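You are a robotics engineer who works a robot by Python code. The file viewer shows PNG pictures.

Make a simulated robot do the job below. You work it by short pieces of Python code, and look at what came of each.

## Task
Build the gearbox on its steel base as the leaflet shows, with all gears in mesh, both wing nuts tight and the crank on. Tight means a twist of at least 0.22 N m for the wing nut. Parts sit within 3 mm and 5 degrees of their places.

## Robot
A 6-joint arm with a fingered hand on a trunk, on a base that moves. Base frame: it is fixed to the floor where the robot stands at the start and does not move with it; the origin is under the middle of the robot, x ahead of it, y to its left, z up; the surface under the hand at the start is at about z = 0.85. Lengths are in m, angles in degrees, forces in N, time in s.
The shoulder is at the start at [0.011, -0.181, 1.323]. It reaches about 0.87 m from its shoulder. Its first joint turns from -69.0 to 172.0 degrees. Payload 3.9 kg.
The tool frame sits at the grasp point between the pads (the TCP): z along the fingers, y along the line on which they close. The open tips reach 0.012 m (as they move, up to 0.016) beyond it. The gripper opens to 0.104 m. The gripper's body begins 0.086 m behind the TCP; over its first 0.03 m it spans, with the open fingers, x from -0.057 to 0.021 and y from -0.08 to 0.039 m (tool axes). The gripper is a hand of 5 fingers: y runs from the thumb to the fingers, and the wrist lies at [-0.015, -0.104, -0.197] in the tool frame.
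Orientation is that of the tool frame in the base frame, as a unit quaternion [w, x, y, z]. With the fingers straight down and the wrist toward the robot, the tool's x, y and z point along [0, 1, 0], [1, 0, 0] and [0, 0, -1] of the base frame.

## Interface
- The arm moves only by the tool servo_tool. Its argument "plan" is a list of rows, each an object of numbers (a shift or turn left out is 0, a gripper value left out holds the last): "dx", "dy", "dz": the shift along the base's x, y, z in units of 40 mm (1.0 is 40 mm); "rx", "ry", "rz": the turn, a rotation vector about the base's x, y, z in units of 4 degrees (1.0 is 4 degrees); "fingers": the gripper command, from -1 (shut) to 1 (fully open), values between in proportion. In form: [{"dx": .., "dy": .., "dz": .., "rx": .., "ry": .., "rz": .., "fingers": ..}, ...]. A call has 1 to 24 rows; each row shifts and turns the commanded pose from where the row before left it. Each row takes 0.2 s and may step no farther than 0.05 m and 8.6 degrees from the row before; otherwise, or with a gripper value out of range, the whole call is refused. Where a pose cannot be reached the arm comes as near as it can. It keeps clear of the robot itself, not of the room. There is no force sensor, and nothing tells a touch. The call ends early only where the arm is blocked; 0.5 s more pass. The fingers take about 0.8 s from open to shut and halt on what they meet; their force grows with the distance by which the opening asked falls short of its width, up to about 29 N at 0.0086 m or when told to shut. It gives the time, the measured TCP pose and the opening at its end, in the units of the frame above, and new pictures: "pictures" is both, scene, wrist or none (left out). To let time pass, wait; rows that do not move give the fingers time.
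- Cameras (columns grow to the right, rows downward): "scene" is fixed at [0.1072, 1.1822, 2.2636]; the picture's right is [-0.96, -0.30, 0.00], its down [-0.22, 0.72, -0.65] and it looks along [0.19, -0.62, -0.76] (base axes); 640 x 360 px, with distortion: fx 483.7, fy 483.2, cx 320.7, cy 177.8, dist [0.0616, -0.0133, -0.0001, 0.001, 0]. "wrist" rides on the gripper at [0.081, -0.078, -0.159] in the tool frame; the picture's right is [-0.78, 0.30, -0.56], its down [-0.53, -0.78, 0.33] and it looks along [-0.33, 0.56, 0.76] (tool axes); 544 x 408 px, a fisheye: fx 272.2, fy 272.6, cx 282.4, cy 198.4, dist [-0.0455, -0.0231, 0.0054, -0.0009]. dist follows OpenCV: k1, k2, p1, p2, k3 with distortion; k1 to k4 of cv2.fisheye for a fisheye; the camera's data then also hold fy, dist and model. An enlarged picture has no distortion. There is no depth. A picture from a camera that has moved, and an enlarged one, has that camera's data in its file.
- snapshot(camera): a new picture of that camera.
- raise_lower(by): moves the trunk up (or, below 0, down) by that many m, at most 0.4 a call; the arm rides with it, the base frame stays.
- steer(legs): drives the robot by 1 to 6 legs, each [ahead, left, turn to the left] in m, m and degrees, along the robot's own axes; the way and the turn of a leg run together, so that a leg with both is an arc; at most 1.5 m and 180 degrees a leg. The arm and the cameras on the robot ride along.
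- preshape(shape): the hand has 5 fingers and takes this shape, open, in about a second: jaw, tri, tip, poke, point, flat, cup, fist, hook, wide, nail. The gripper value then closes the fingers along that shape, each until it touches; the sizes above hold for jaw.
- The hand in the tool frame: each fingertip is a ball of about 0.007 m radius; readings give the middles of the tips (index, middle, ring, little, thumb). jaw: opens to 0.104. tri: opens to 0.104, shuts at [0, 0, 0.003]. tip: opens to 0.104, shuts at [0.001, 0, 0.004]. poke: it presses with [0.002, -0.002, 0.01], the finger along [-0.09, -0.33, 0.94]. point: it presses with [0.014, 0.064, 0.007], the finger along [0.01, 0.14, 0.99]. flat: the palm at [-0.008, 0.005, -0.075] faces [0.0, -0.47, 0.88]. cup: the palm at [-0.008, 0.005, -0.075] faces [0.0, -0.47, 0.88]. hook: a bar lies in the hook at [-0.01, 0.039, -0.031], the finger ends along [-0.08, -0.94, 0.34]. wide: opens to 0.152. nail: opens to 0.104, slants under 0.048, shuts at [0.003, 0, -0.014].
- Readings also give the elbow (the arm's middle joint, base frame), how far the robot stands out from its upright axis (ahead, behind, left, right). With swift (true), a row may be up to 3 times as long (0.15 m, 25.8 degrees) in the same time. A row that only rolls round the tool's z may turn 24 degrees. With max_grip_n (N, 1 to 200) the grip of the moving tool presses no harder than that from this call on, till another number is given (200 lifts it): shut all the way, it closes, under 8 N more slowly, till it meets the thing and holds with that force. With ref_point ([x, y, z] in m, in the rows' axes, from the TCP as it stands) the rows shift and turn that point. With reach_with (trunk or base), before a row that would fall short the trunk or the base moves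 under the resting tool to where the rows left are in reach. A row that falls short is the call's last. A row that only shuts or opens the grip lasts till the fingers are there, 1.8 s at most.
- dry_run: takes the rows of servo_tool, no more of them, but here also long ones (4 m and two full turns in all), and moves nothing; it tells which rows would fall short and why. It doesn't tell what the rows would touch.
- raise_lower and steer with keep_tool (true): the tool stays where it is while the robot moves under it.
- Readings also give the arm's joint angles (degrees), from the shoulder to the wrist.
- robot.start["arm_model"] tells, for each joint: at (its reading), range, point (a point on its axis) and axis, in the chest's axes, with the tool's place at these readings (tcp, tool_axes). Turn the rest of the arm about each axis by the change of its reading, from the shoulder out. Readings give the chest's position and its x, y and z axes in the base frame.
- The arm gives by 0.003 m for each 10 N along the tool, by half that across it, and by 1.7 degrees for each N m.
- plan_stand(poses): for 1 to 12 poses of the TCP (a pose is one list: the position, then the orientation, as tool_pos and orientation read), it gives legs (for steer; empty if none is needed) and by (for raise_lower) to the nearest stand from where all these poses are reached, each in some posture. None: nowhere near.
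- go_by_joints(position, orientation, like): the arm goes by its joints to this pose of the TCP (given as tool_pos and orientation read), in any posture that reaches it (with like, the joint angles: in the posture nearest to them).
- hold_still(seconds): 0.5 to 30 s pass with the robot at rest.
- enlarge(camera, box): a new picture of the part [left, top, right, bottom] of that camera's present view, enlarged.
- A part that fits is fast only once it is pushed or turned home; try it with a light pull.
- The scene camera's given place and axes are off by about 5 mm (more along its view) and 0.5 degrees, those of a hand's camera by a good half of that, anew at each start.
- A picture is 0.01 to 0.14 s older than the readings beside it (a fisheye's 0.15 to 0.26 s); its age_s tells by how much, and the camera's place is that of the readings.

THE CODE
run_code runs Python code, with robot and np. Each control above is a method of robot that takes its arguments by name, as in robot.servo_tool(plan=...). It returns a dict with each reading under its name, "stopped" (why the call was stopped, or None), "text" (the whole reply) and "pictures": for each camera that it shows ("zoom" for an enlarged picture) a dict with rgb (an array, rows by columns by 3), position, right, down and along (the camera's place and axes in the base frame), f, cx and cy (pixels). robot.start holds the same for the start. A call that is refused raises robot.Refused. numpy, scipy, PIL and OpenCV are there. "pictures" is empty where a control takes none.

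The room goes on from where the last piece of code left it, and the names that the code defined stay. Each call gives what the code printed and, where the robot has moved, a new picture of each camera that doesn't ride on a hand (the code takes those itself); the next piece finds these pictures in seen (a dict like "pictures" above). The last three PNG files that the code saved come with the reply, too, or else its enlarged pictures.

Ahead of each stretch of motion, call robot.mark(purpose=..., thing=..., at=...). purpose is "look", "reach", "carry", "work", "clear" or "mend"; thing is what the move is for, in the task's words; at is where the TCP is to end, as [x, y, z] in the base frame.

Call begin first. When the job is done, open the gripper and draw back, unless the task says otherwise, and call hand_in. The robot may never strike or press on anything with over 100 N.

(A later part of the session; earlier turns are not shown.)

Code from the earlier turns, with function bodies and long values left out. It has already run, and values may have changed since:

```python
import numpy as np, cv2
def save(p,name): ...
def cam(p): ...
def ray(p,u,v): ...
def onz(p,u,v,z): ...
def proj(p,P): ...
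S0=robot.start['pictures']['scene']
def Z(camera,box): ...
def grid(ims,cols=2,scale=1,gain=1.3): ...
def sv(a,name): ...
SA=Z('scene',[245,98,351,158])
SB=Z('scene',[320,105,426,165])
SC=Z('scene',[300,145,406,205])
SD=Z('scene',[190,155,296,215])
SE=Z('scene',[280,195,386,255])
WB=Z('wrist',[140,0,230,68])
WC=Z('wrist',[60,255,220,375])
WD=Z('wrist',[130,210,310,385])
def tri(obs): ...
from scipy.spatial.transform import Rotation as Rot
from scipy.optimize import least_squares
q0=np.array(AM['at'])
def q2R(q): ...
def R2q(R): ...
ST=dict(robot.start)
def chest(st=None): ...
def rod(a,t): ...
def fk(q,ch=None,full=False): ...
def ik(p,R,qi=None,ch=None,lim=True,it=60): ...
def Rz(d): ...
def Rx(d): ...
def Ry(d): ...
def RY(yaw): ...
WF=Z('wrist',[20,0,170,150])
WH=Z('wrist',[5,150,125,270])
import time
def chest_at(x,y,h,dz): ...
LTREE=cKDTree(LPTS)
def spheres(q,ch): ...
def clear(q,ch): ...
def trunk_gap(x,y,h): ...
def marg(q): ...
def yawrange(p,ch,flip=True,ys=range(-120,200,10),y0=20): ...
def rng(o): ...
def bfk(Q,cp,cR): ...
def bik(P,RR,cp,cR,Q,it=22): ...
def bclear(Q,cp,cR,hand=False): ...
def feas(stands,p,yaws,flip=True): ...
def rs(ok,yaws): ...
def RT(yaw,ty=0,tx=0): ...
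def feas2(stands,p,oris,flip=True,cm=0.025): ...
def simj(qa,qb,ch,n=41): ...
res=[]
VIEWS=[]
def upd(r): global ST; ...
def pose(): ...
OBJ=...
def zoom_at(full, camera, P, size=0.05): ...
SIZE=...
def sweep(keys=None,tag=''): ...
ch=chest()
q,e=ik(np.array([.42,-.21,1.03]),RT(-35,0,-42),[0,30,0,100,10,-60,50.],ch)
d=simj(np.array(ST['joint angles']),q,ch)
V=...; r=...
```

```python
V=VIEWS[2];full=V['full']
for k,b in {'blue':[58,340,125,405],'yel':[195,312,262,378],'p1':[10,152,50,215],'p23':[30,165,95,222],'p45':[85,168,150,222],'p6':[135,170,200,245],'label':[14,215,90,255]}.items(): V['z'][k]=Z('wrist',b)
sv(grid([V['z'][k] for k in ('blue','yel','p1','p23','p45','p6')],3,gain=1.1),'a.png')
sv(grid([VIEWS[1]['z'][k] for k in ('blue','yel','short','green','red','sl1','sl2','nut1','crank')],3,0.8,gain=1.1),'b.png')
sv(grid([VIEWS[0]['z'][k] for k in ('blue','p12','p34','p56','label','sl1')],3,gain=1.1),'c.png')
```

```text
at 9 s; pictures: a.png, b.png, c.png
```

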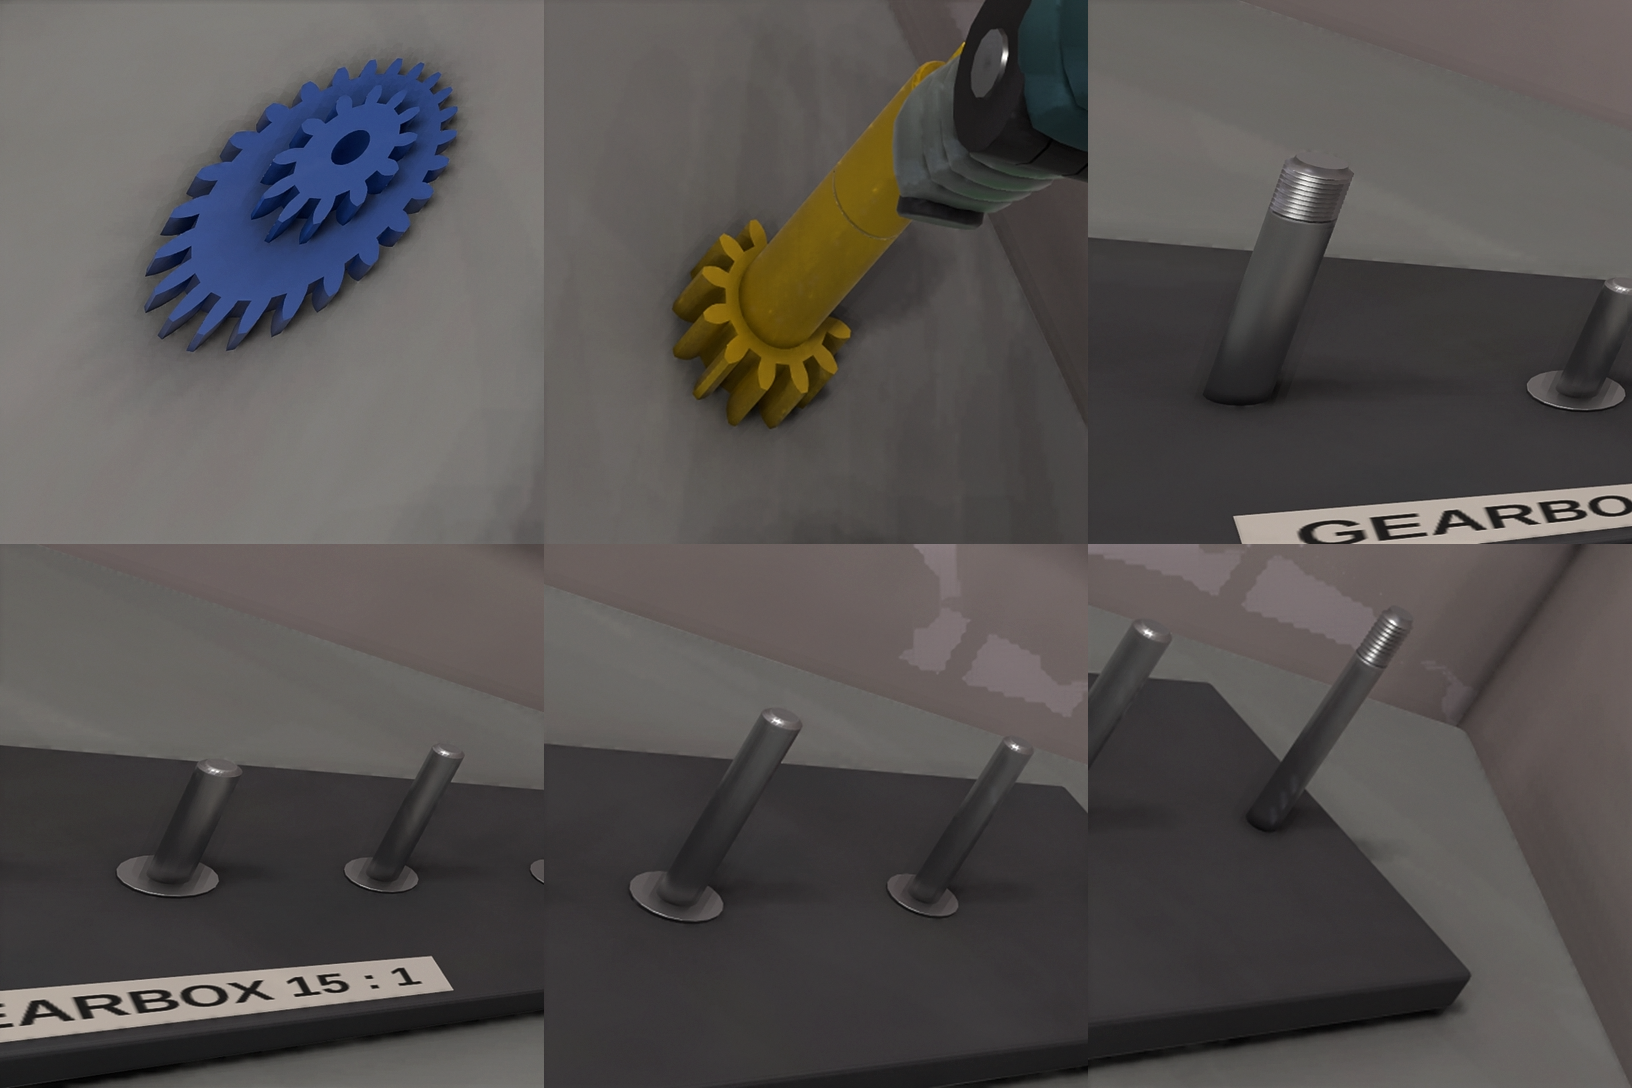

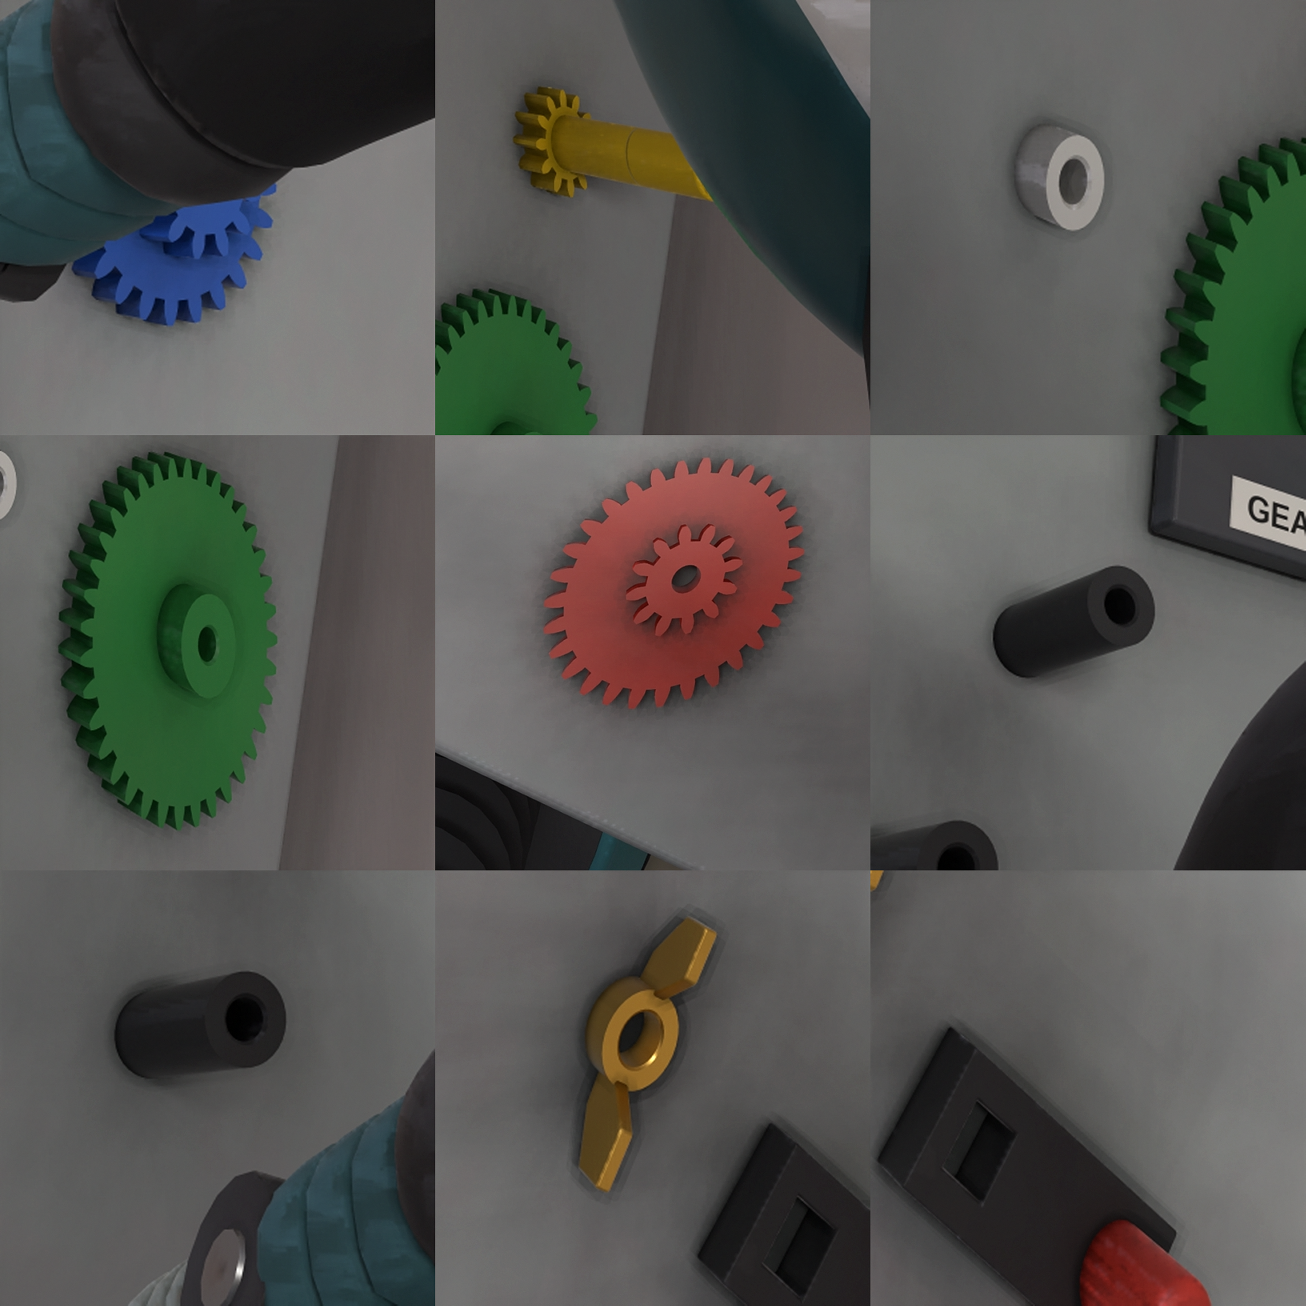

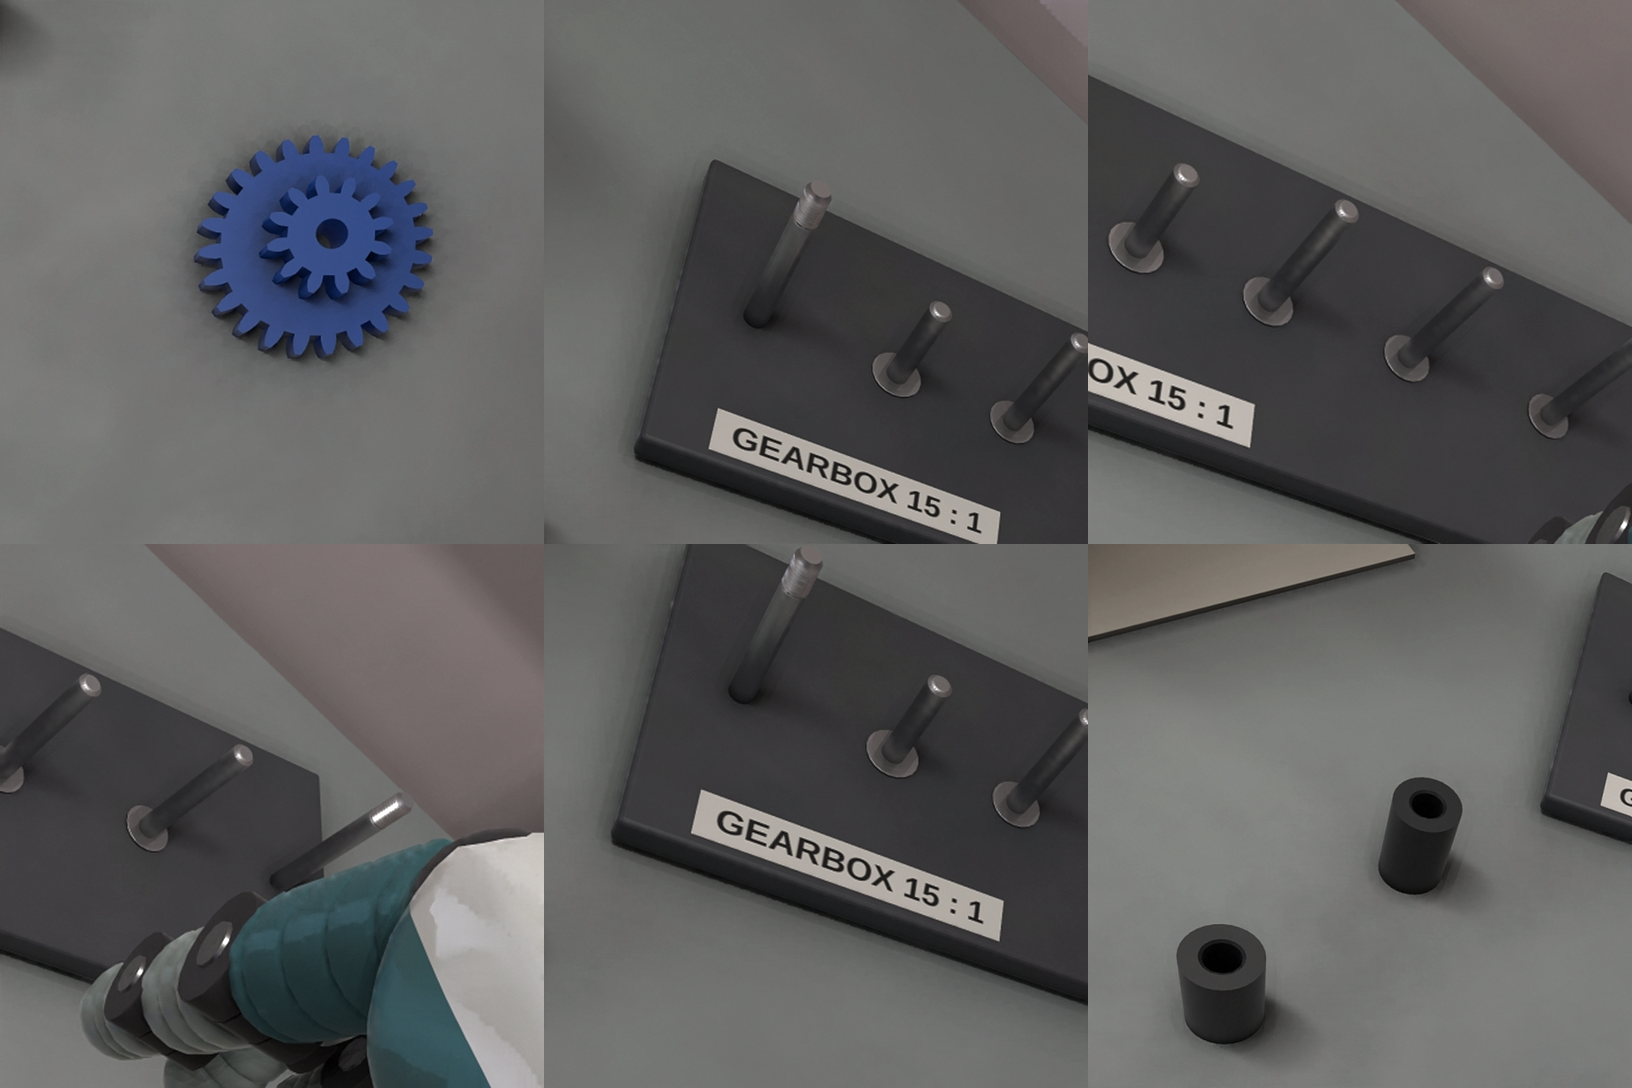

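```python
def z_(i,k): return VIEWS[i]['z'][k]
OBS=[]
def ob(i,p,**kw):
    for k,(u,v) in kw.items(): OBS.append((i,p,k,u,v))
ob(0,z_(0,'blue'),blue=(332,233))
ob(0,z_(0,'p12'),t1=(274,189),t2=(396,310),w2=(353,374),LTL=(174,408),LBL=(165,448),LTR=(456,512))
ob(0,z_(0,'p34'),t2=(99,174),w2=(48,247),t3=(259,209),w3=(180,301),t4=(405,277),w4=(319,358),w5=(461,416),LTR=(167,404),LBR=(163,447))
ob(0,z_(0,'p56'),t4=(91,140),t5=(243,210),w5=(147,285),t6=(403,257))
ob(0,z_(0,'sl1'),sl1=(339,260),sl2=(133,413))
ob(0,WD,short=(276,244),green=(404,323)); ob(0,WB,tall=(372,326),nut2=(251,272)); ob(0,WC,nut1=(323,86)); ob(0,WF,b0=(19,497),leafT=(430,208)); ob(0,WH,red=(47,290))
ob(1,z_(1,'short'),short=(255.8,227.5)); ob(1,z_(1,'green'),green=(258.7,261)); ob(1,z_(1,'red'),red=(313.5,179.8))
ob(1,z_(1,'sl1'),sl1=(313.3,212.3),LTL=(453,51),LBL=(449.5,113.5)); ob(1,z_(1,'sl2'),sl2=(306,185.8)); ob(1,z_(1,'nut1'),nut1=(257,213))
ob(2,z_(2,'blue'),blue=(351,147)); ob(2,z_(2,'p1'),t1=(231,161),w2=(488,390),LTL=(146,516))
ob(2,z_(2,'p23'),t2=(219,221),w2=(167,332),t3=(448,204),w3=(381,330),LTR=(433,412),LBR=(454,446))
ob(2,z_(2,'p45'),t4=(238,171),w4=(132,352),t5=(474,199),w5=(379,351)); ob(2,z_(2,'p6'),t5=(64,84),t6=(310,69))
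ob('s',SB,blue=(167,301),short=(304,264),green=(356,166)); ob('s',SD,tall=(231,110)); ob('s',SC,nut1=(456,199),sl1=(115,122),sl2=(224,161))
ob('s',SA,t6=(288,25),t5=(288,96),t4=(287,155),t3=(286,212),w4=(291,213),w5=(291,154),LBR=(373,267),LTR=(349,268),leafT=(263,222)); ob('s',SE,red=(494,64),b0=(349,175))
def corr(p,i,he,sc,vc=None):
    # corrected camera: he = hand-eye (dt in tool axes, rotvec in tool axes); vc = correction of this view's tool pose (base axes)
    c=dict(p); pos=np.array(p['position']); A=np.array([p['right'],p['down'],p['along']]).T
    if i=='s':
        pos=pos+sc[:3]; A=Rot.from_rotvec(sc[3:]).as_matrix()@A
    else:
        tp,R=VIEWS[i]['pose'] if isinstance(i,(int,np.integer)) else i['pose']
        pos=pos+R@he[:3]; A=Rot.from_rotvec(R@he[3:]).as_matrix()@A
        if vc is not None:
            dR=Rot.from_rotvec(vc[3:]).as_matrix(); pos=tp+dR@(pos-tp)+vc[:3]; A=dR@A
    c['position']=pos;c['right'],c['down'],c['along']=A.T
    return c
def BA(sv_t=0.0005,sv_r=0.1):
    names=sorted({o[2] for o in OBS if len({x[0] for x in OBS if x[2]==o[2]})>1})
    X0=np.array([tri([(o[1],o[3],o[4]) for o in OBS if o[2]==n])[0] for n in names])
    vs=sorted({o[0] for o in OBS if o[0]!='s'}); O=[o for o in OBS if o[2] in names]
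    def f(x):
        he=x[:6];sc=x[6:12];vc=x[12:12+6*len(vs)].reshape(-1,6);X=x[12+6*len(vs):].reshape(-1,3)
        r=[];cache={}
        for i,p,n,u,v in O:
            if id(p) not in cache: cache[id(p)]=corr(p,i,he,sc,None if i=='s' else vc[vs.index(i)])
            r+=list(proj(cache[id(p)],X[names.index(n)])[0]-[u,v])
        r+=list(he/np.r_[[.003]*3,[np.radians(.3)]*3])+list(sc/np.r_[[.006]*3,[np.radians(.5)]*3])+list((vc/np.r_[[sv_t]*3,[np.radians(sv_r)]*3]).ravel())
        return np.array(r)
    s=least_squares(f,np.r_[np.zeros(12+6*len(vs)),X0.ravel()],x_scale=1e-3,loss='soft_l1',f_scale=2)
    x=s.x; sd=np.sqrt(np.diag(np.linalg.inv(s.jac.T@s.jac)))
    print('rms',np.sqrt(np.mean(s.fun[:2*len(O)]**2)),'he mm/deg',x[:3]*1e3,np.degrees(x[3:6]),'sd',sd[:3]*1e3,np.degrees(sd[3:6]));print('sc',x[6:9]*1e3,np.degrees(x[9:12]))
    for j,v in enumerate(vs): print('view',v,x[12+6*j:15+6*j]*1e3,np.degrees(x[15+6*j:18+6*j]))
    for o,e in zip(O,s.fun[:2*len(O)].reshape(-1,2)):
        if np.abs(e).max()>2.5: print('  big',o[0],o[2],e)
    return x[:6],x[6:12],dict(zip(names,x[12+6*len(vs):].reshape(-1,3)))
HE,SCc,PX=BA()
for k,v in PX.items(): print(k,v)
for a,b in (('t1','t2'),('w2','w3'),('w3','w4'),('w4','w5'),('t5','t6')): print(a,b,np.linalg.norm((PX[a]-PX[b])[:2]))
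```

```text
rms 0.4544441904170325 he mm/deg [-1.3027  1.9746  0.2396] [-0.2208  0.0733 -0.4137] sd [2.2036 1.2055 2.    ] [0.2023 0.1279 0.1616]
sc [ 2.4026  6.0765 -2.1431] [ 0.0401 -0.2049  0.2612]
view 0 [0.3023 0.7998 0.5633] [ 0.0649 -0.0997  0.0439]
view 1 [-0.1508 -0.2187 -0.2279] [0.0095 0.0277 0.0335]
view 2 [-0.1586 -0.5019 -0.2625] [ 0.0098  0.0487 -0.074 ]
LBL [ 0.5573 -0.0356  0.8602]
LBR [ 0.5905 -0.131   0.8601]
LTL [ 0.5721 -0.0303  0.8604]
LTR [ 0.6056 -0.1257  0.8601]
b0 [0.3552 0.2262 0.8654]
blue [ 0.4114 -0.1028  0.8681]
green [ 0.3218 -0.2688  0.8665]
leafT [0.5746 0.0915 1.1128]
nut1 [ 0.2769 -0.0281  0.8575]
red [0.2941 0.1223 0.8673]
short [ 0.3349 -0.1728  0.8588]
sl1 [0.4973 0.0026 0.8929]
sl2 [0.4209 0.0142 0.8926]
t1 [ 0.611  -0.0214  0.9277]
t2 [ 0.6281 -0.069   0.9011]
t3 [ 0.6438 -0.1122  0.9149]
t4 [ 0.6608 -0.1628  0.9152]
t5 [ 0.681  -0.2204  0.9149]
t6 [ 0.7004 -0.2777  0.9275]
tall [0.8201 0.1276 0.8716]
w2 [ 0.6306 -0.0693  0.8589]
w3 [ 0.6447 -0.1127  0.86  ]
w4 [ 0.6613 -0.1632  0.8607]
w5 [ 0.6818 -0.2213  0.8604]
t1 t2 0.05061210318236095
w2 w3 0.04563754636993357
w3 w4 0.05316241455664546
w4 w5 0.06161490848616483
t5 t6 0.0604412065573443
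at 9 s; pictures: none, as the robot has not moved
```

```python
def C(V,k=None):
    # corrected camera of a view's zoom (or the full picture)
    if isinstance(V,(int,np.integer)): V=VIEWS[V]
    p=V['full'] if k is None else (V['z'][k] if isinstance(k,str) else k)
    return corr(p,V,HE,None)
def CS(p): return corr(p,'s',None,SCc)
def samp(c,P):
    P=np.asarray(P,float); uv=proj(c,P.reshape(-1,3)).astype(np.float32)
    n=len(uv); m=int(np.ceil(n/1000)); U=np.zeros((m*1000,2),np.float32); U[:n]=uv; U=U.reshape(m,1000,2)
    return cv2.remap(c['rgb'],U[...,0],U[...,1],cv2.INTER_LINEAR).reshape(-1,3)[:n].reshape(P.shape[:-1]+(3,))
def rect(c,ctr,half=0.04,n=400,ticks=True):
    s=(np.arange(n)-(n-1)/2)/n*2*half
    P=np.stack([ctr[0]-s[:,None]+0*s[None],ctr[1]-s[None]+0*s[:,None],np.full((n,n),ctr[2])],-1)
    im=samp(c,P).copy()
    if ticks: cv2.drawMarker(im,(n//2,n//2),(255,255,255),cv2.MARKER_CROSS,9,1)
    return im
def polar(c,ctr,rs,n=720):
    a=np.arange(n)*2*np.pi/n
    P=np.stack([ctr[0]+rs[:,None]*np.cos(a),ctr[1]+rs[:,None]*np.sin(a),np.full((len(rs),n),ctr[2])],-1)
    return samp(c,P).astype(float)
b=PX['blue'];g=PX['green'];rd=PX['red']
for nm,c,ctr,r0,ch_ in (('blue',C(0,'blue'),b-[0,0,.01],.030,2),('blue p',C(0,'blue'),b,.015,2),('red',C(1,'red'),rd-[0,0,.01],.038,0),('red p',C(1,'red'),rd,.015,0),('green',C(1,'green'),g-[0,0,.01],.046,1)):
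    pl=polar(c,ctr,np.array([r0-.0005,r0,r0+.0005])).mean(0); sgn=pl[:,ch_]-pl.mean(1)
    F=np.abs(np.fft.rfft(sgn)); print(nm,np.argsort(-F[6:])[:3]+6)
print(onz(C(2,'yel'),243,302,.86),onz(C(1,'yel'),163,178,.86), onz(CS(SB),216,148,.86))
print('top', tri([(CS(SB),222,60),(C(2,'yel'),430,40)]))
sv(grid([rect(C(0,'blue'),b-[0,0,.01],.05),rect(C(1,'red'),rd-[0,0,.01],.05),rect(C(1,'green'),g-[0,0,.01],.05),rect(C(2,'yel'),[.418,-.276,.86],.025),rect(C(1,'yel'),[.418,-.276,.86],.025),rect(CS(SB),[.418,-.276,.86],.025)],3),'a.png')
Y1=zoom_at(S0,'scene',[.41,-.276,.89],.05)
sv(cv2.resize(grid([SB['rgb'][40:180,170:270]],1),None,fx=5,fy=5,interpolation=cv2.INTER_CUBIC),'b.png')
```

```text
blue [23 25 24]
blue p [13 12 11]
red [30 31 29]
red p [12 13 11]
green [36 35 72]
[ 0.4214 -0.2733  0.86  ] [ 0.4219 -0.2708  0.86  ] [ 0.4203 -0.2635  0.86  ]
top (array([ 0.4213, -0.2618,  0.9409]), [0.0022, 0.0022])
at 9 s; pictures: a.png, b.png
```

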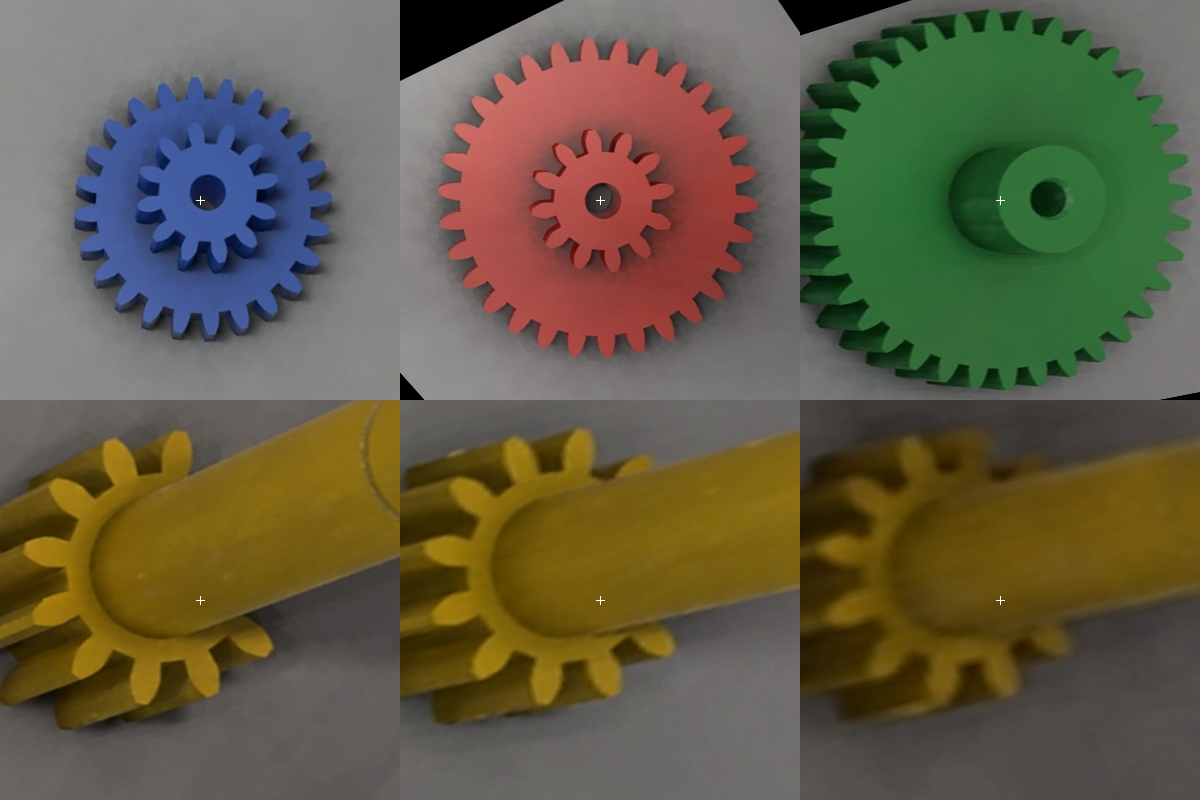

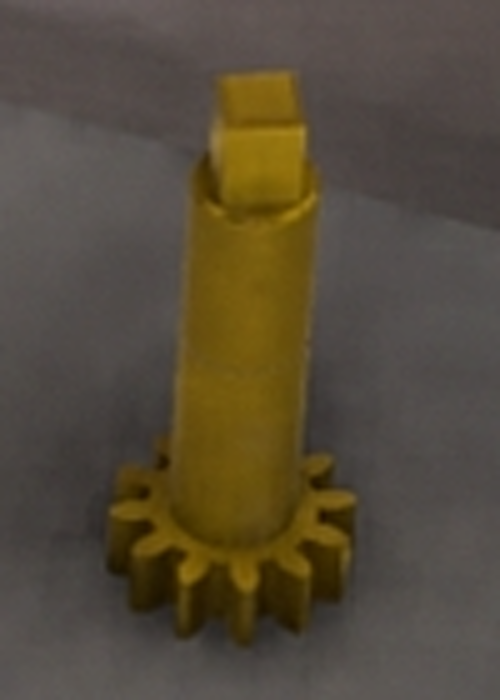

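```python
def on_axis(c,u,v,xy):
    o,d=ray(c,u,v); t=(np.array(xy)-o[:2])@d[:2]/(d[:2]@d[:2]); P=o+t*d; return P,np.linalg.norm(P[:2]-xy)
YXY=np.array([.4220,-.2712])
P,e=on_axis(CS(SB),222,60,YXY);print(P,e)
cs=np.array([onz(CS(SB),u,v,P[2]) for u,v in [(213.2,55),(229.4,54.4),(230.8,65),(214.6,65.6)]])
for i in range(4):
    d=cs[(i+1)%4]-cs[i]; print(np.linalg.norm(d),np.degrees(np.arctan2(d[1],d[0]))%90)
r=upd(robot.preshape(shape='tri')); print(r['text'])
w=robot.snapshot(camera='wrist')['pictures']['wrist']; sv(grid([w,zoom_at(S0,'scene',pose()[0],.1)],2),'a.png')
ch=chest()
for yaw in (-80,-70,-60,-50,-40):
    for z in (.99,.912):
        q,e=ik(np.r_[YXY,z],RY(yaw),ST['joint angles'],ch); print(yaw,z,np.round(q),round(e,4),clear(q,ch))
for yaw in (-10,0,10,20):
    q,e=ik(np.r_[.628,-.069,.97],RY(yaw),[10,20,0,90,15,-80,0.],ch); print(yaw,np.round(q),round(e,4),clear(q,ch))
```

```text
[ 0.422  -0.2712  0.935 ] 4.740682733423942e-06
0.011131543800581668 20.425215164353006
0.010801884787959553 19.70701403002758
0.01109178840661346 20.415634960084112
0.010799605074510393 19.917792052761925
time: 10.2
tool_pos: [0.4204, -0.211, 1.0311]
orientation: [0.318, 0.827, 0.432, 0.168]
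width: 0.102
shape: tri
fingertips: [[0.0079, 0.0579, 0.0027], [-0.0089, 0.0594, 0.0038], [-0.0253, -0.0075, -0.053], [-0.0356, -0.009, -0.0561], [0.0007, -0.0583, 0.0026]]
joint angles: [-27.8, 41.5, 0.0, 120.9, -43.7, -58.6, 87.6]
elbow: [-0.0495, -0.1946, 1.0915]
trunk travel left (down, up): [-0.425, 0.032]
robot x, y, heading: [0.002, 0.2079, 4.0]
stands out: [0.442, 0.287, 0.284, 0.494]
chest position: [-0.0283, 0.202, 1.3223]
chest axes: [[0.9977, 0.0683, -0.0027], [-0.0683, 0.9977, 0.0033], [0.0029, -0.0031, 1.0]]
-80 0.99 [   8.   38.    0.  106.    2. -108.   81.] 0.0 (0.047, 'wall:hand')
-80 0.912 [  5.  32.   0.  96.  -5. -96.  82.] 0.0 (0.047, 'wall:hand')
-70 0.99 [   2.   44.    0.  110.    8. -102.   79.] 0.0 (0.042, 'wall:hand')
-70 0.912 [  0.  35.   0. 100.  -0. -90.  77.] 0.0 (0.042, 'wall:hand')
-60 0.99 [ -4.  52.   0. 113.  16. -93.  78.] 0.0 (0.039, 'wall:hand')
-60 0.912 [ -4.  40.   0. 103.   5. -84.  72.] 0.0 (0.039, 'wall:hand')
-50 0.99 [-14.  64.   0. 116.  24. -81.  80.] 0.0 (0.01, 'wall:elbow')
-50 0.912 [ -9.  45.   0. 105.  10. -76.  68.] 0.0 (0.038, 'wall:hand')
-40 0.99 [-36.  94.   0. 117.  33. -54.  99.] 0.0212 (-0.016, 'wall:elbow')
-40 0.912 [-14.  51.   0. 106.  16. -68.  64.] 0.0 (0.038, 'wall:hand')
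-10 [ 34.   9.   0.  79.   1. -77.  11.] 0.0 (0.036, 'leaf:cam')
0 [ 34.  12.   0.  80.   9. -77.   2.] 0.0 (0.049, 'leaf:cam')
10 [ 35.  14.   0.  79.  18. -77.  -8.] 0.0 (0.066, 'leaf:cam')
20 [ 36.  16.   0.  77.  26. -79. -19.] 0.0 (0.085, 'leaf:cam')
at 10 s; pictures: scene, a.png
```

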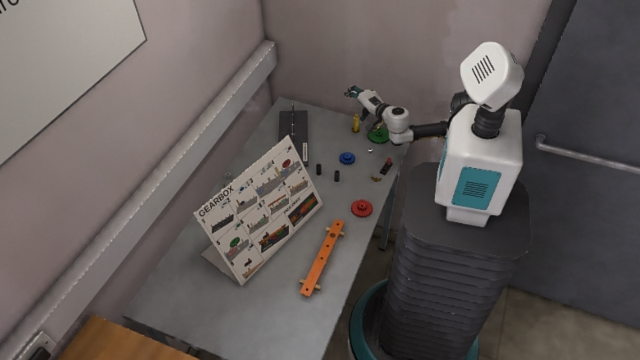

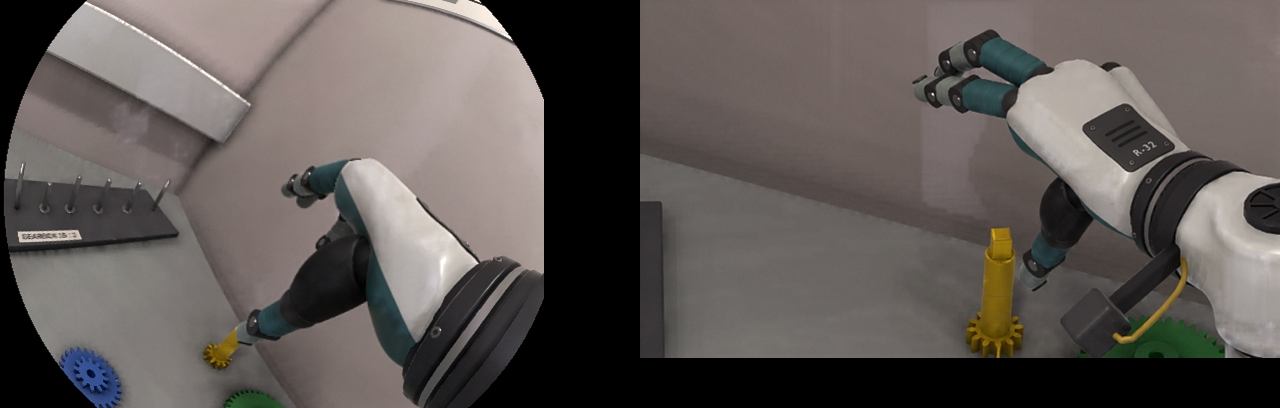

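```python
def fw(w): return float(np.clip(w/0.104*2-1,-1,1))
def curve(wps,rad=0.03,p0=None,R0=None,n=400):
    # dense path through waypoints [(pos,R)], corners rounded
    pc,Rc=pose(); 
    Ps=[pc if p0 is None else p0]+[np.array(w[0],float) for w in wps]; Rs=[Rc if R0 is None else R0]+[w[1] for w in wps]
    rv=[Rot.from_matrix(b@a.T).as_rotvec() for a,b in zip(Rs,Rs[1:])]
    L=[max(np.linalg.norm(b-a),np.degrees(np.linalg.norm(r))*0.005,1e-6) for a,b,r in zip(Ps,Ps[1:],rv)]
    K=len(L); cum=np.r_[0,np.cumsum(L)]
    s=np.linspace(0,cum[-1],n)
    Wt=np.clip((s[:,None]-cum[None,:-1])/np.array(L),0,1)
    for k in range(1,K):
        a=min(rad,L[k-1]*.48,L[k]*.48); m=np.abs(s-cum[k])<a; u=(s[m]-cum[k]+a)/(2*a)
        Wt[m,k-1]=1-a*(1-u)**2/L[k-1]; Wt[m,k]=a*u**2/L[k]
    def at(t):
        w=np.array([np.interp(t*cum[-1],s,Wt[:,k]) for k in range(K)])
        p=Ps[0]+sum(w[k]*(Ps[k+1]-Ps[k]) for k in range(K)); R=Rs[0]
        for k in range(K): R=Rot.from_rotvec(w[k]*rv[k]).as_matrix()@R
        return p,R
    return at,cum[-1]
def mkrows(wps,step=0.035,width=None,wspan=(0,1),rad=0.03,ease=True,p0=None,R0=None,nmin=1):
    at,L=curve(wps,rad,p0,R0)
    n=max(nmin,int(np.ceil(L/step)))
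    if ease and n>=3:
        sp=np.array([.45]+[1]*(n-2)+[.75,.35]) if n<6 else np.array([.35,.7]+[1]*(n-2)+[.65,.3])
    else: sp=np.ones(n)
    ts=np.r_[0,np.cumsum(sp)/sp.sum()]
    PS=[at(t) for t in ts]; rows=[]; w0=ST['width']
    for i,((pa,Ra),(pb,Rb)) in enumerate(zip(PS,PS[1:])):
        d=(pb-pa)/0.04; r=np.degrees(Rot.from_matrix(Rb@Ra.T).as_rotvec())/4
        row=dict(zip(('dx','dy','dz','rx','ry','rz'),[round(float(x),5) for x in np.r_[d,r]]))
        if width is not None:
            f=np.clip((ts[i+1]-wspan[0])/(wspan[1]-wspan[0]),0,1)
            if f>0: row['fingers']=fw(w0+(width-w0)*f)
        rows.append(row)
    return rows,PS
def check(PS,ch=None,q=None,verbose=False):
    ch=ch or chest(); q=np.array(ST['joint angles'] if q is None else q,float); worst=(9,'');em=0;mm=99;jm=0
    for p,R in PS:
        qn,e=ik(p,R,q,ch); c=clear(qn,ch); worst=min(worst,c); em=max(em,e); mm=min(mm,marg(qn)); jm=max(jm,np.abs(qn-q).max()); q=qn
        if verbose: print(p,np.round(q),round(e,4),c)
    print('check: err %.4f margin %.0f maxstep %.0f'%(em,mm,jm),worst,np.round(q))
    return em<1e-3 and worst[0]>0.01
def yaw_of(R): return float(np.degrees(np.arctan2(R[1,1]-R[0,0],R[0,1]+R[1,0])))
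def rep(r=None,tp=None,tR=None):
    p,R=pose(); s=f"t={ST['time']} p={p} yaw={yaw_of(R):.2f} z_axis={R[:,2]} w={ST['width']}"
    if tp is not None: s+=f" err_mm={np.round((p-tp)*1e3,1)} err_deg={np.round(np.degrees(Rot.from_matrix(R@tR.T).as_rotvec()),2)}"
    if r is not None and r['stopped']: s+=' STOPPED '+str(r['stopped'])
    print(s)
def move(wps,force=False,grip=None,chk=True,**kw):
    rows,PS=mkrows(wps,**kw)
    if chk and not check(PS) and not force: raise Exception('path check failed')
    for i in range(0,len(rows),24):
        a={'max_grip_n':grip} if grip else {}
        r=upd(robot.servo_tool(plan=rows[i:i+24],**a))
        if r['stopped']: print(r['text']); break
    rep(r,*PS[-1]); return r
r=move([(np.r_[YXY,.962],RY(-70))],width=.05)
print(r['text']); print(ST['orientation'],ST['tool_pos'])
OBJ['yel']=[.422,-.271,.89]
time.sleep(.4)
V=sweep(['yel','green','short','blue','p56','p34','p12'],'hover yellow'); print({k:round(z['f']) for k,z in V['z'].items()})
sv(grid([V['full'],V['z']['yel'],zoom_at(S0,'scene',pose()[0]+[0,0,.02],.07)],3),'a.png')
```

```text
check: err 0.0000 margin 17 maxstep 7 (0.042, 'wall:hand') [  1.  41.   0. 107.   5. -98.  78.]
t=13.5 p=[ 0.4208 -0.2699  0.9616] yaw=-70.08 z_axis=[-0.0046  0.0032 -1.    ] w=0.0487 err_mm=[-1.2  1.3 -0.4] err_deg=[ 0.19  0.27 -0.08]
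time: 13.5
tool_pos: [0.4208, -0.2699, 0.9616]
orientation: [-0.002, 0.985, 0.173, -0.002]
width: 0.0487
shape: tri
fingertips: [[0.0086, 0.0319, 0.004], [-0.0088, 0.0321, 0.0049], [-0.0252, -0.0067, -0.0554], [-0.0361, -0.0087, -0.0613], [-0.0009, -0.0327, 0.0027]]
joint angles: [1.3, 40.6, 0.0, 107.1, 4.8, -98.6, 77.6]
elbow: [0.0705, -0.1842, 1.0732]
joints allow a turn about the tool's z of: [30.0, -30.0]
trunk travel left (down, up): [-0.425, 0.032]
robot x, y, heading: [0.002, 0.2079, 4.0]
stands out: [0.421, 0.287, 0.284, 0.575]
chest position: [-0.0284, 0.2028, 1.3228]
chest axes: [[0.9977, 0.0683, -0.0034], [-0.0683, 0.9977, 0.0036], [0.0036, -0.0034, 1.0]]
[-0.002, 0.985, 0.173, -0.002] [0.4208, -0.2699, 0.9616]
{'yel': 1131, 'green': 1112, 'short': 1705, 'blue': 327, 'p56': 291}
at 14 s; pictures: scene, a.png
```

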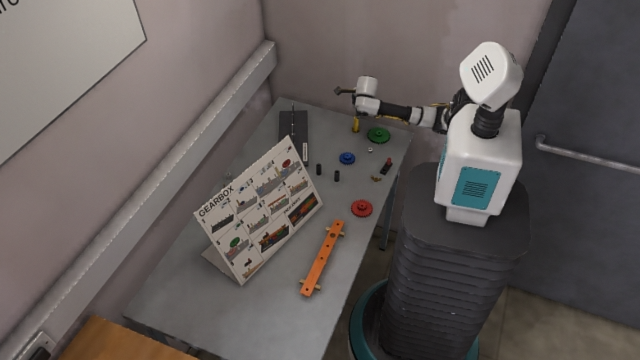

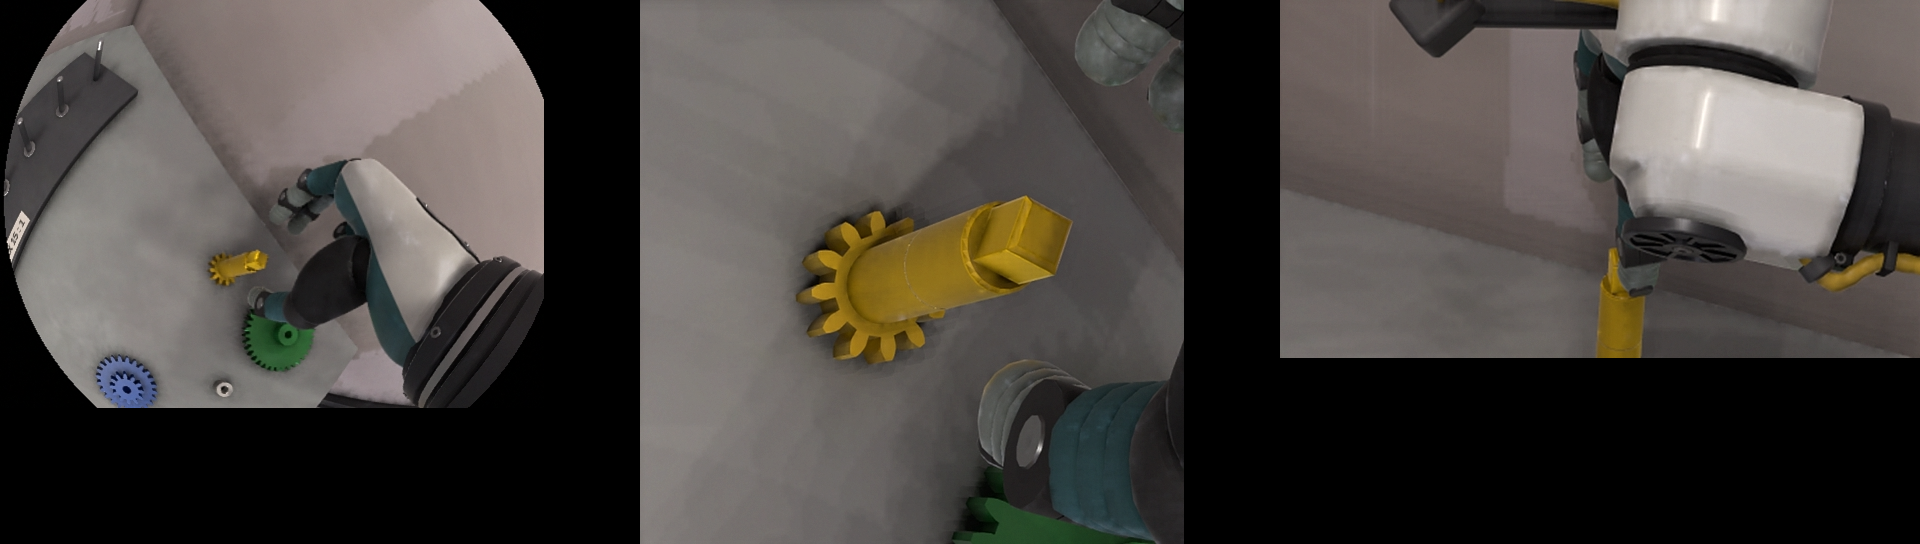

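```python
V=VIEWS[3]
for k,b in {'blue':[100,362,152,408],'p5':[38,68,88,124],'p4':[10,112,50,162],'p6':[78,36,125,88],'short':[205,372,245,408],'green':[245,305,320,375],'label':[6,205,36,245]}.items(): V['z'][k]=Z('wrist',b)
sv(grid([V['z'][k] for k in ('blue','p4','p5','p6','short','green')],3,gain=1.1),'a.png')
```

```text
at 14 s; pictures: a.png
```

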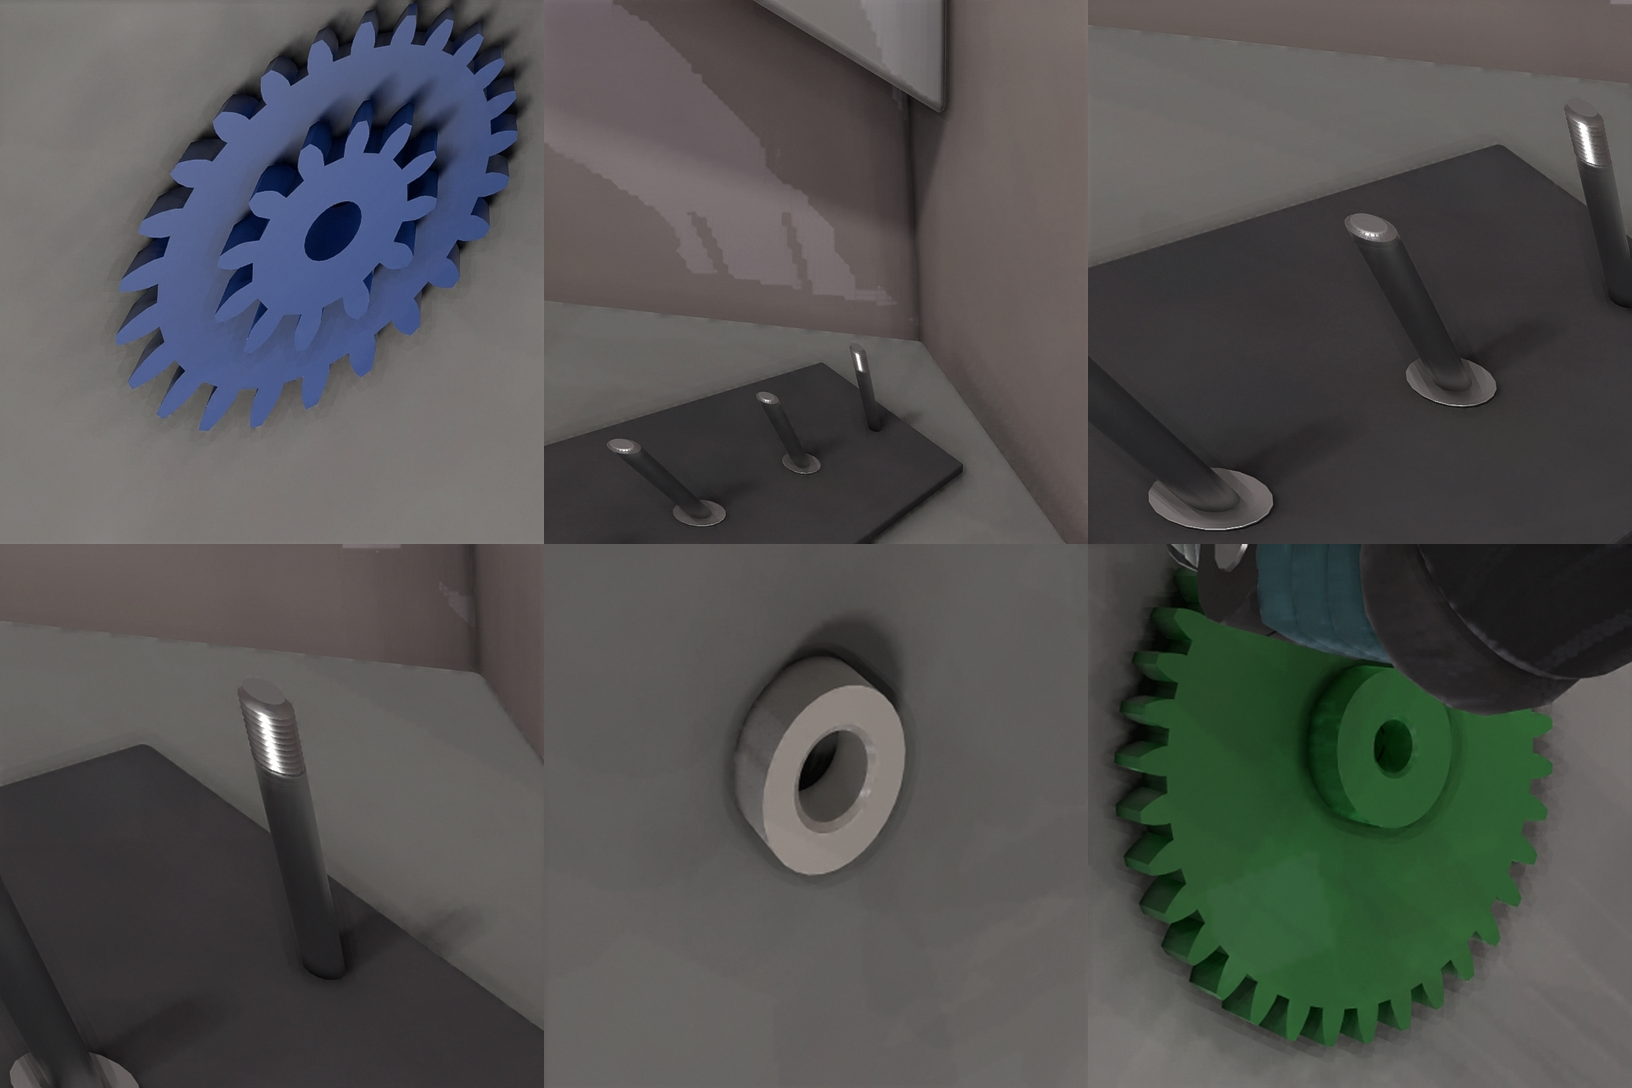

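```python
ob(3,z_(3,'blue'),blue=(333,230.5)); ob(3,z_(3,'p4'),t4=(79,444),w4=(155,512.5)); ob(3,z_(3,'p5'),t5=(282,224),w5=(363.5,382),w4=(123,498.5),t6=(493,106.5))
ob(3,z_(3,'p6'),t6=(263,147)); ob(3,z_(3,'short'),short=(291,236)); ob(3,z_(3,'green'),green=(305,202))
ob(3,z_(3,'yel'),ytop=(401,236)); ob('s',SB,ytop=(222,60))
HE,SCc,PX=BA()
for k,v in PX.items(): print(k,v,end='; ')
for a,b in (('t1','t2'),('w2','w3'),('w3','w4'),('w4','w5'),('t5','t6')): print(a,b,np.linalg.norm((PX[a]-PX[b])[:2]))
c=C(3,'yel')
sv(grid([rect(c,[.422,-.2712,.86],.025),rect(c,[.422,-.2712,.935],.025),rect(C(2,'yel'),[.422,-.2712,.86],.025)],3),'a.png')
```

```text
rms 0.5305426806805559 he mm/deg [ 1.2283  0.9435 -1.5161] [-0.2745  0.0297 -0.3201] sd [1.1178 0.8193 1.2709] [0.132  0.1027 0.1375]
sc [ 4.1514  7.3329 -2.3026] [ 0.0092 -0.1631  0.1917]
view 0 [0.1428 0.9646 0.4214] [ 0.1062 -0.0503  0.0418]
view 1 [-0.0597 -0.3343 -0.2502] [-0.0114  0.0434  0.0462]
view 2 [-0.9478 -1.1292  0.269 ] [ 0.0055 -0.0031 -0.1076]
view 3 [ 0.7099  0.3472 -0.4231] [-0.024   0.0165  0.0185]
LBL [ 0.5557 -0.0335  0.8631]; LBR [ 0.5888 -0.1287  0.8627]; LTL [ 0.5705 -0.0284  0.8631]; LTR [ 0.6039 -0.1235  0.8627]; b0 [0.3544 0.228  0.8679]; blue [ 0.41   -0.1001  0.8714]; green [ 0.3203 -0.2653  0.87  ]; leafT [0.5734 0.0933 1.1148]; nut1 [ 0.2759 -0.0256  0.8603]; red [0.2932 0.1244 0.8699]; short [ 0.3336 -0.1699  0.8619]; sl1 [0.4959 0.0046 0.8955]; sl2 [0.4197 0.0164 0.8952]; t1 [ 0.6097 -0.0195  0.9298]; t2 [ 0.6264 -0.067   0.9035]; t3 [ 0.6421 -0.1102  0.9172]; t4 [ 0.6593 -0.1608  0.9173]; t5 [ 0.6795 -0.2184  0.9169]; t6 [ 0.6997 -0.2763  0.9292]; tall [0.8184 0.129  0.874 ]; w2 [ 0.6286 -0.0673  0.8618]; w3 [ 0.6427 -0.1105  0.8628]; w4 [ 0.6586 -0.1606  0.864 ]; w5 [ 0.6785 -0.2183  0.8639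]; ytop [ 0.4207 -0.2702  0.9363]; t1 t2 0.05037527467861464
w2 w3 0.04551769970163611
w3 w4 0.05254642906053451
w4 w5 0.06099648837415846
t5 t6 0.06134448301975486
at 14 s; pictures: a.png
```

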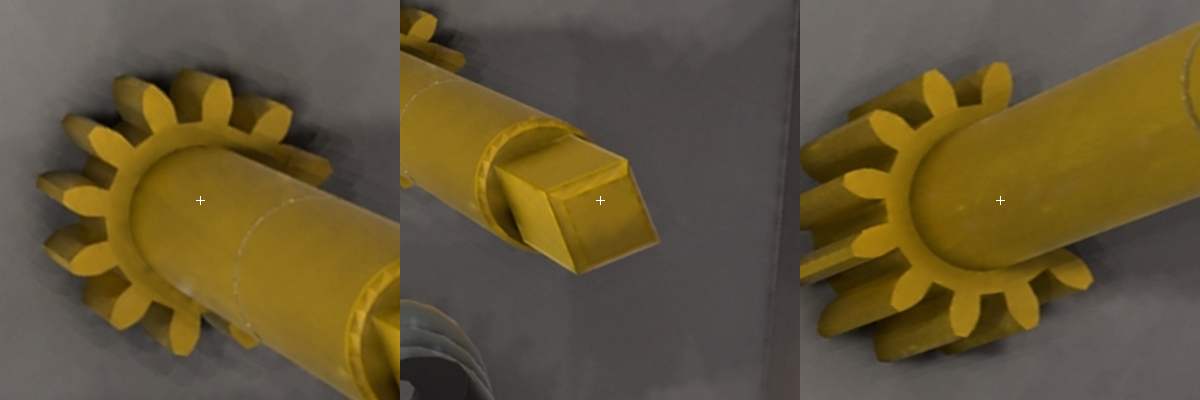

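```python
p,R=pose()
r=move([(np.r_[.4205,-.2696,.912],RY(-70))],width=.034,step=.025)
r=upd(robot.servo_tool(plan=[{'fingers':-1}],max_grip_n=12)); rep(r); print(r['fingertips'])
time.sleep(.4)
V=sweep(['yel'],'grip yellow')
sv(grid([V['full'],V['z']['yel']],2),'a.png')
```

```text
check: err 0.0000 margin 17 maxstep 4 (0.043, 'wall:hand') [ -0.  36.   0. 100.  -0. -91.  77.]
t=14.4 p=[ 0.4215 -0.2689  0.9115] yaw=-69.96 z_axis=[-0.0039 -0.0007 -1.    ] w=0.0312 err_mm=[ 1.   0.7 -0.5] err_deg=[-0.04  0.23  0.04]
t=15.8 p=[ 0.4214 -0.2693  0.9117] yaw=-69.96 z_axis=[-0.0039 -0.0007 -1.    ] w=0.0097
[[0.0096, 0.0117, 0.0038], [-0.0085, 0.01, 0.0038], [-0.0249, -0.0064, -0.0578], [-0.0357, -0.0081, -0.0642], [0.0011, -0.0128, 0.0028]]
at 16 s; pictures: scene, a.png
```

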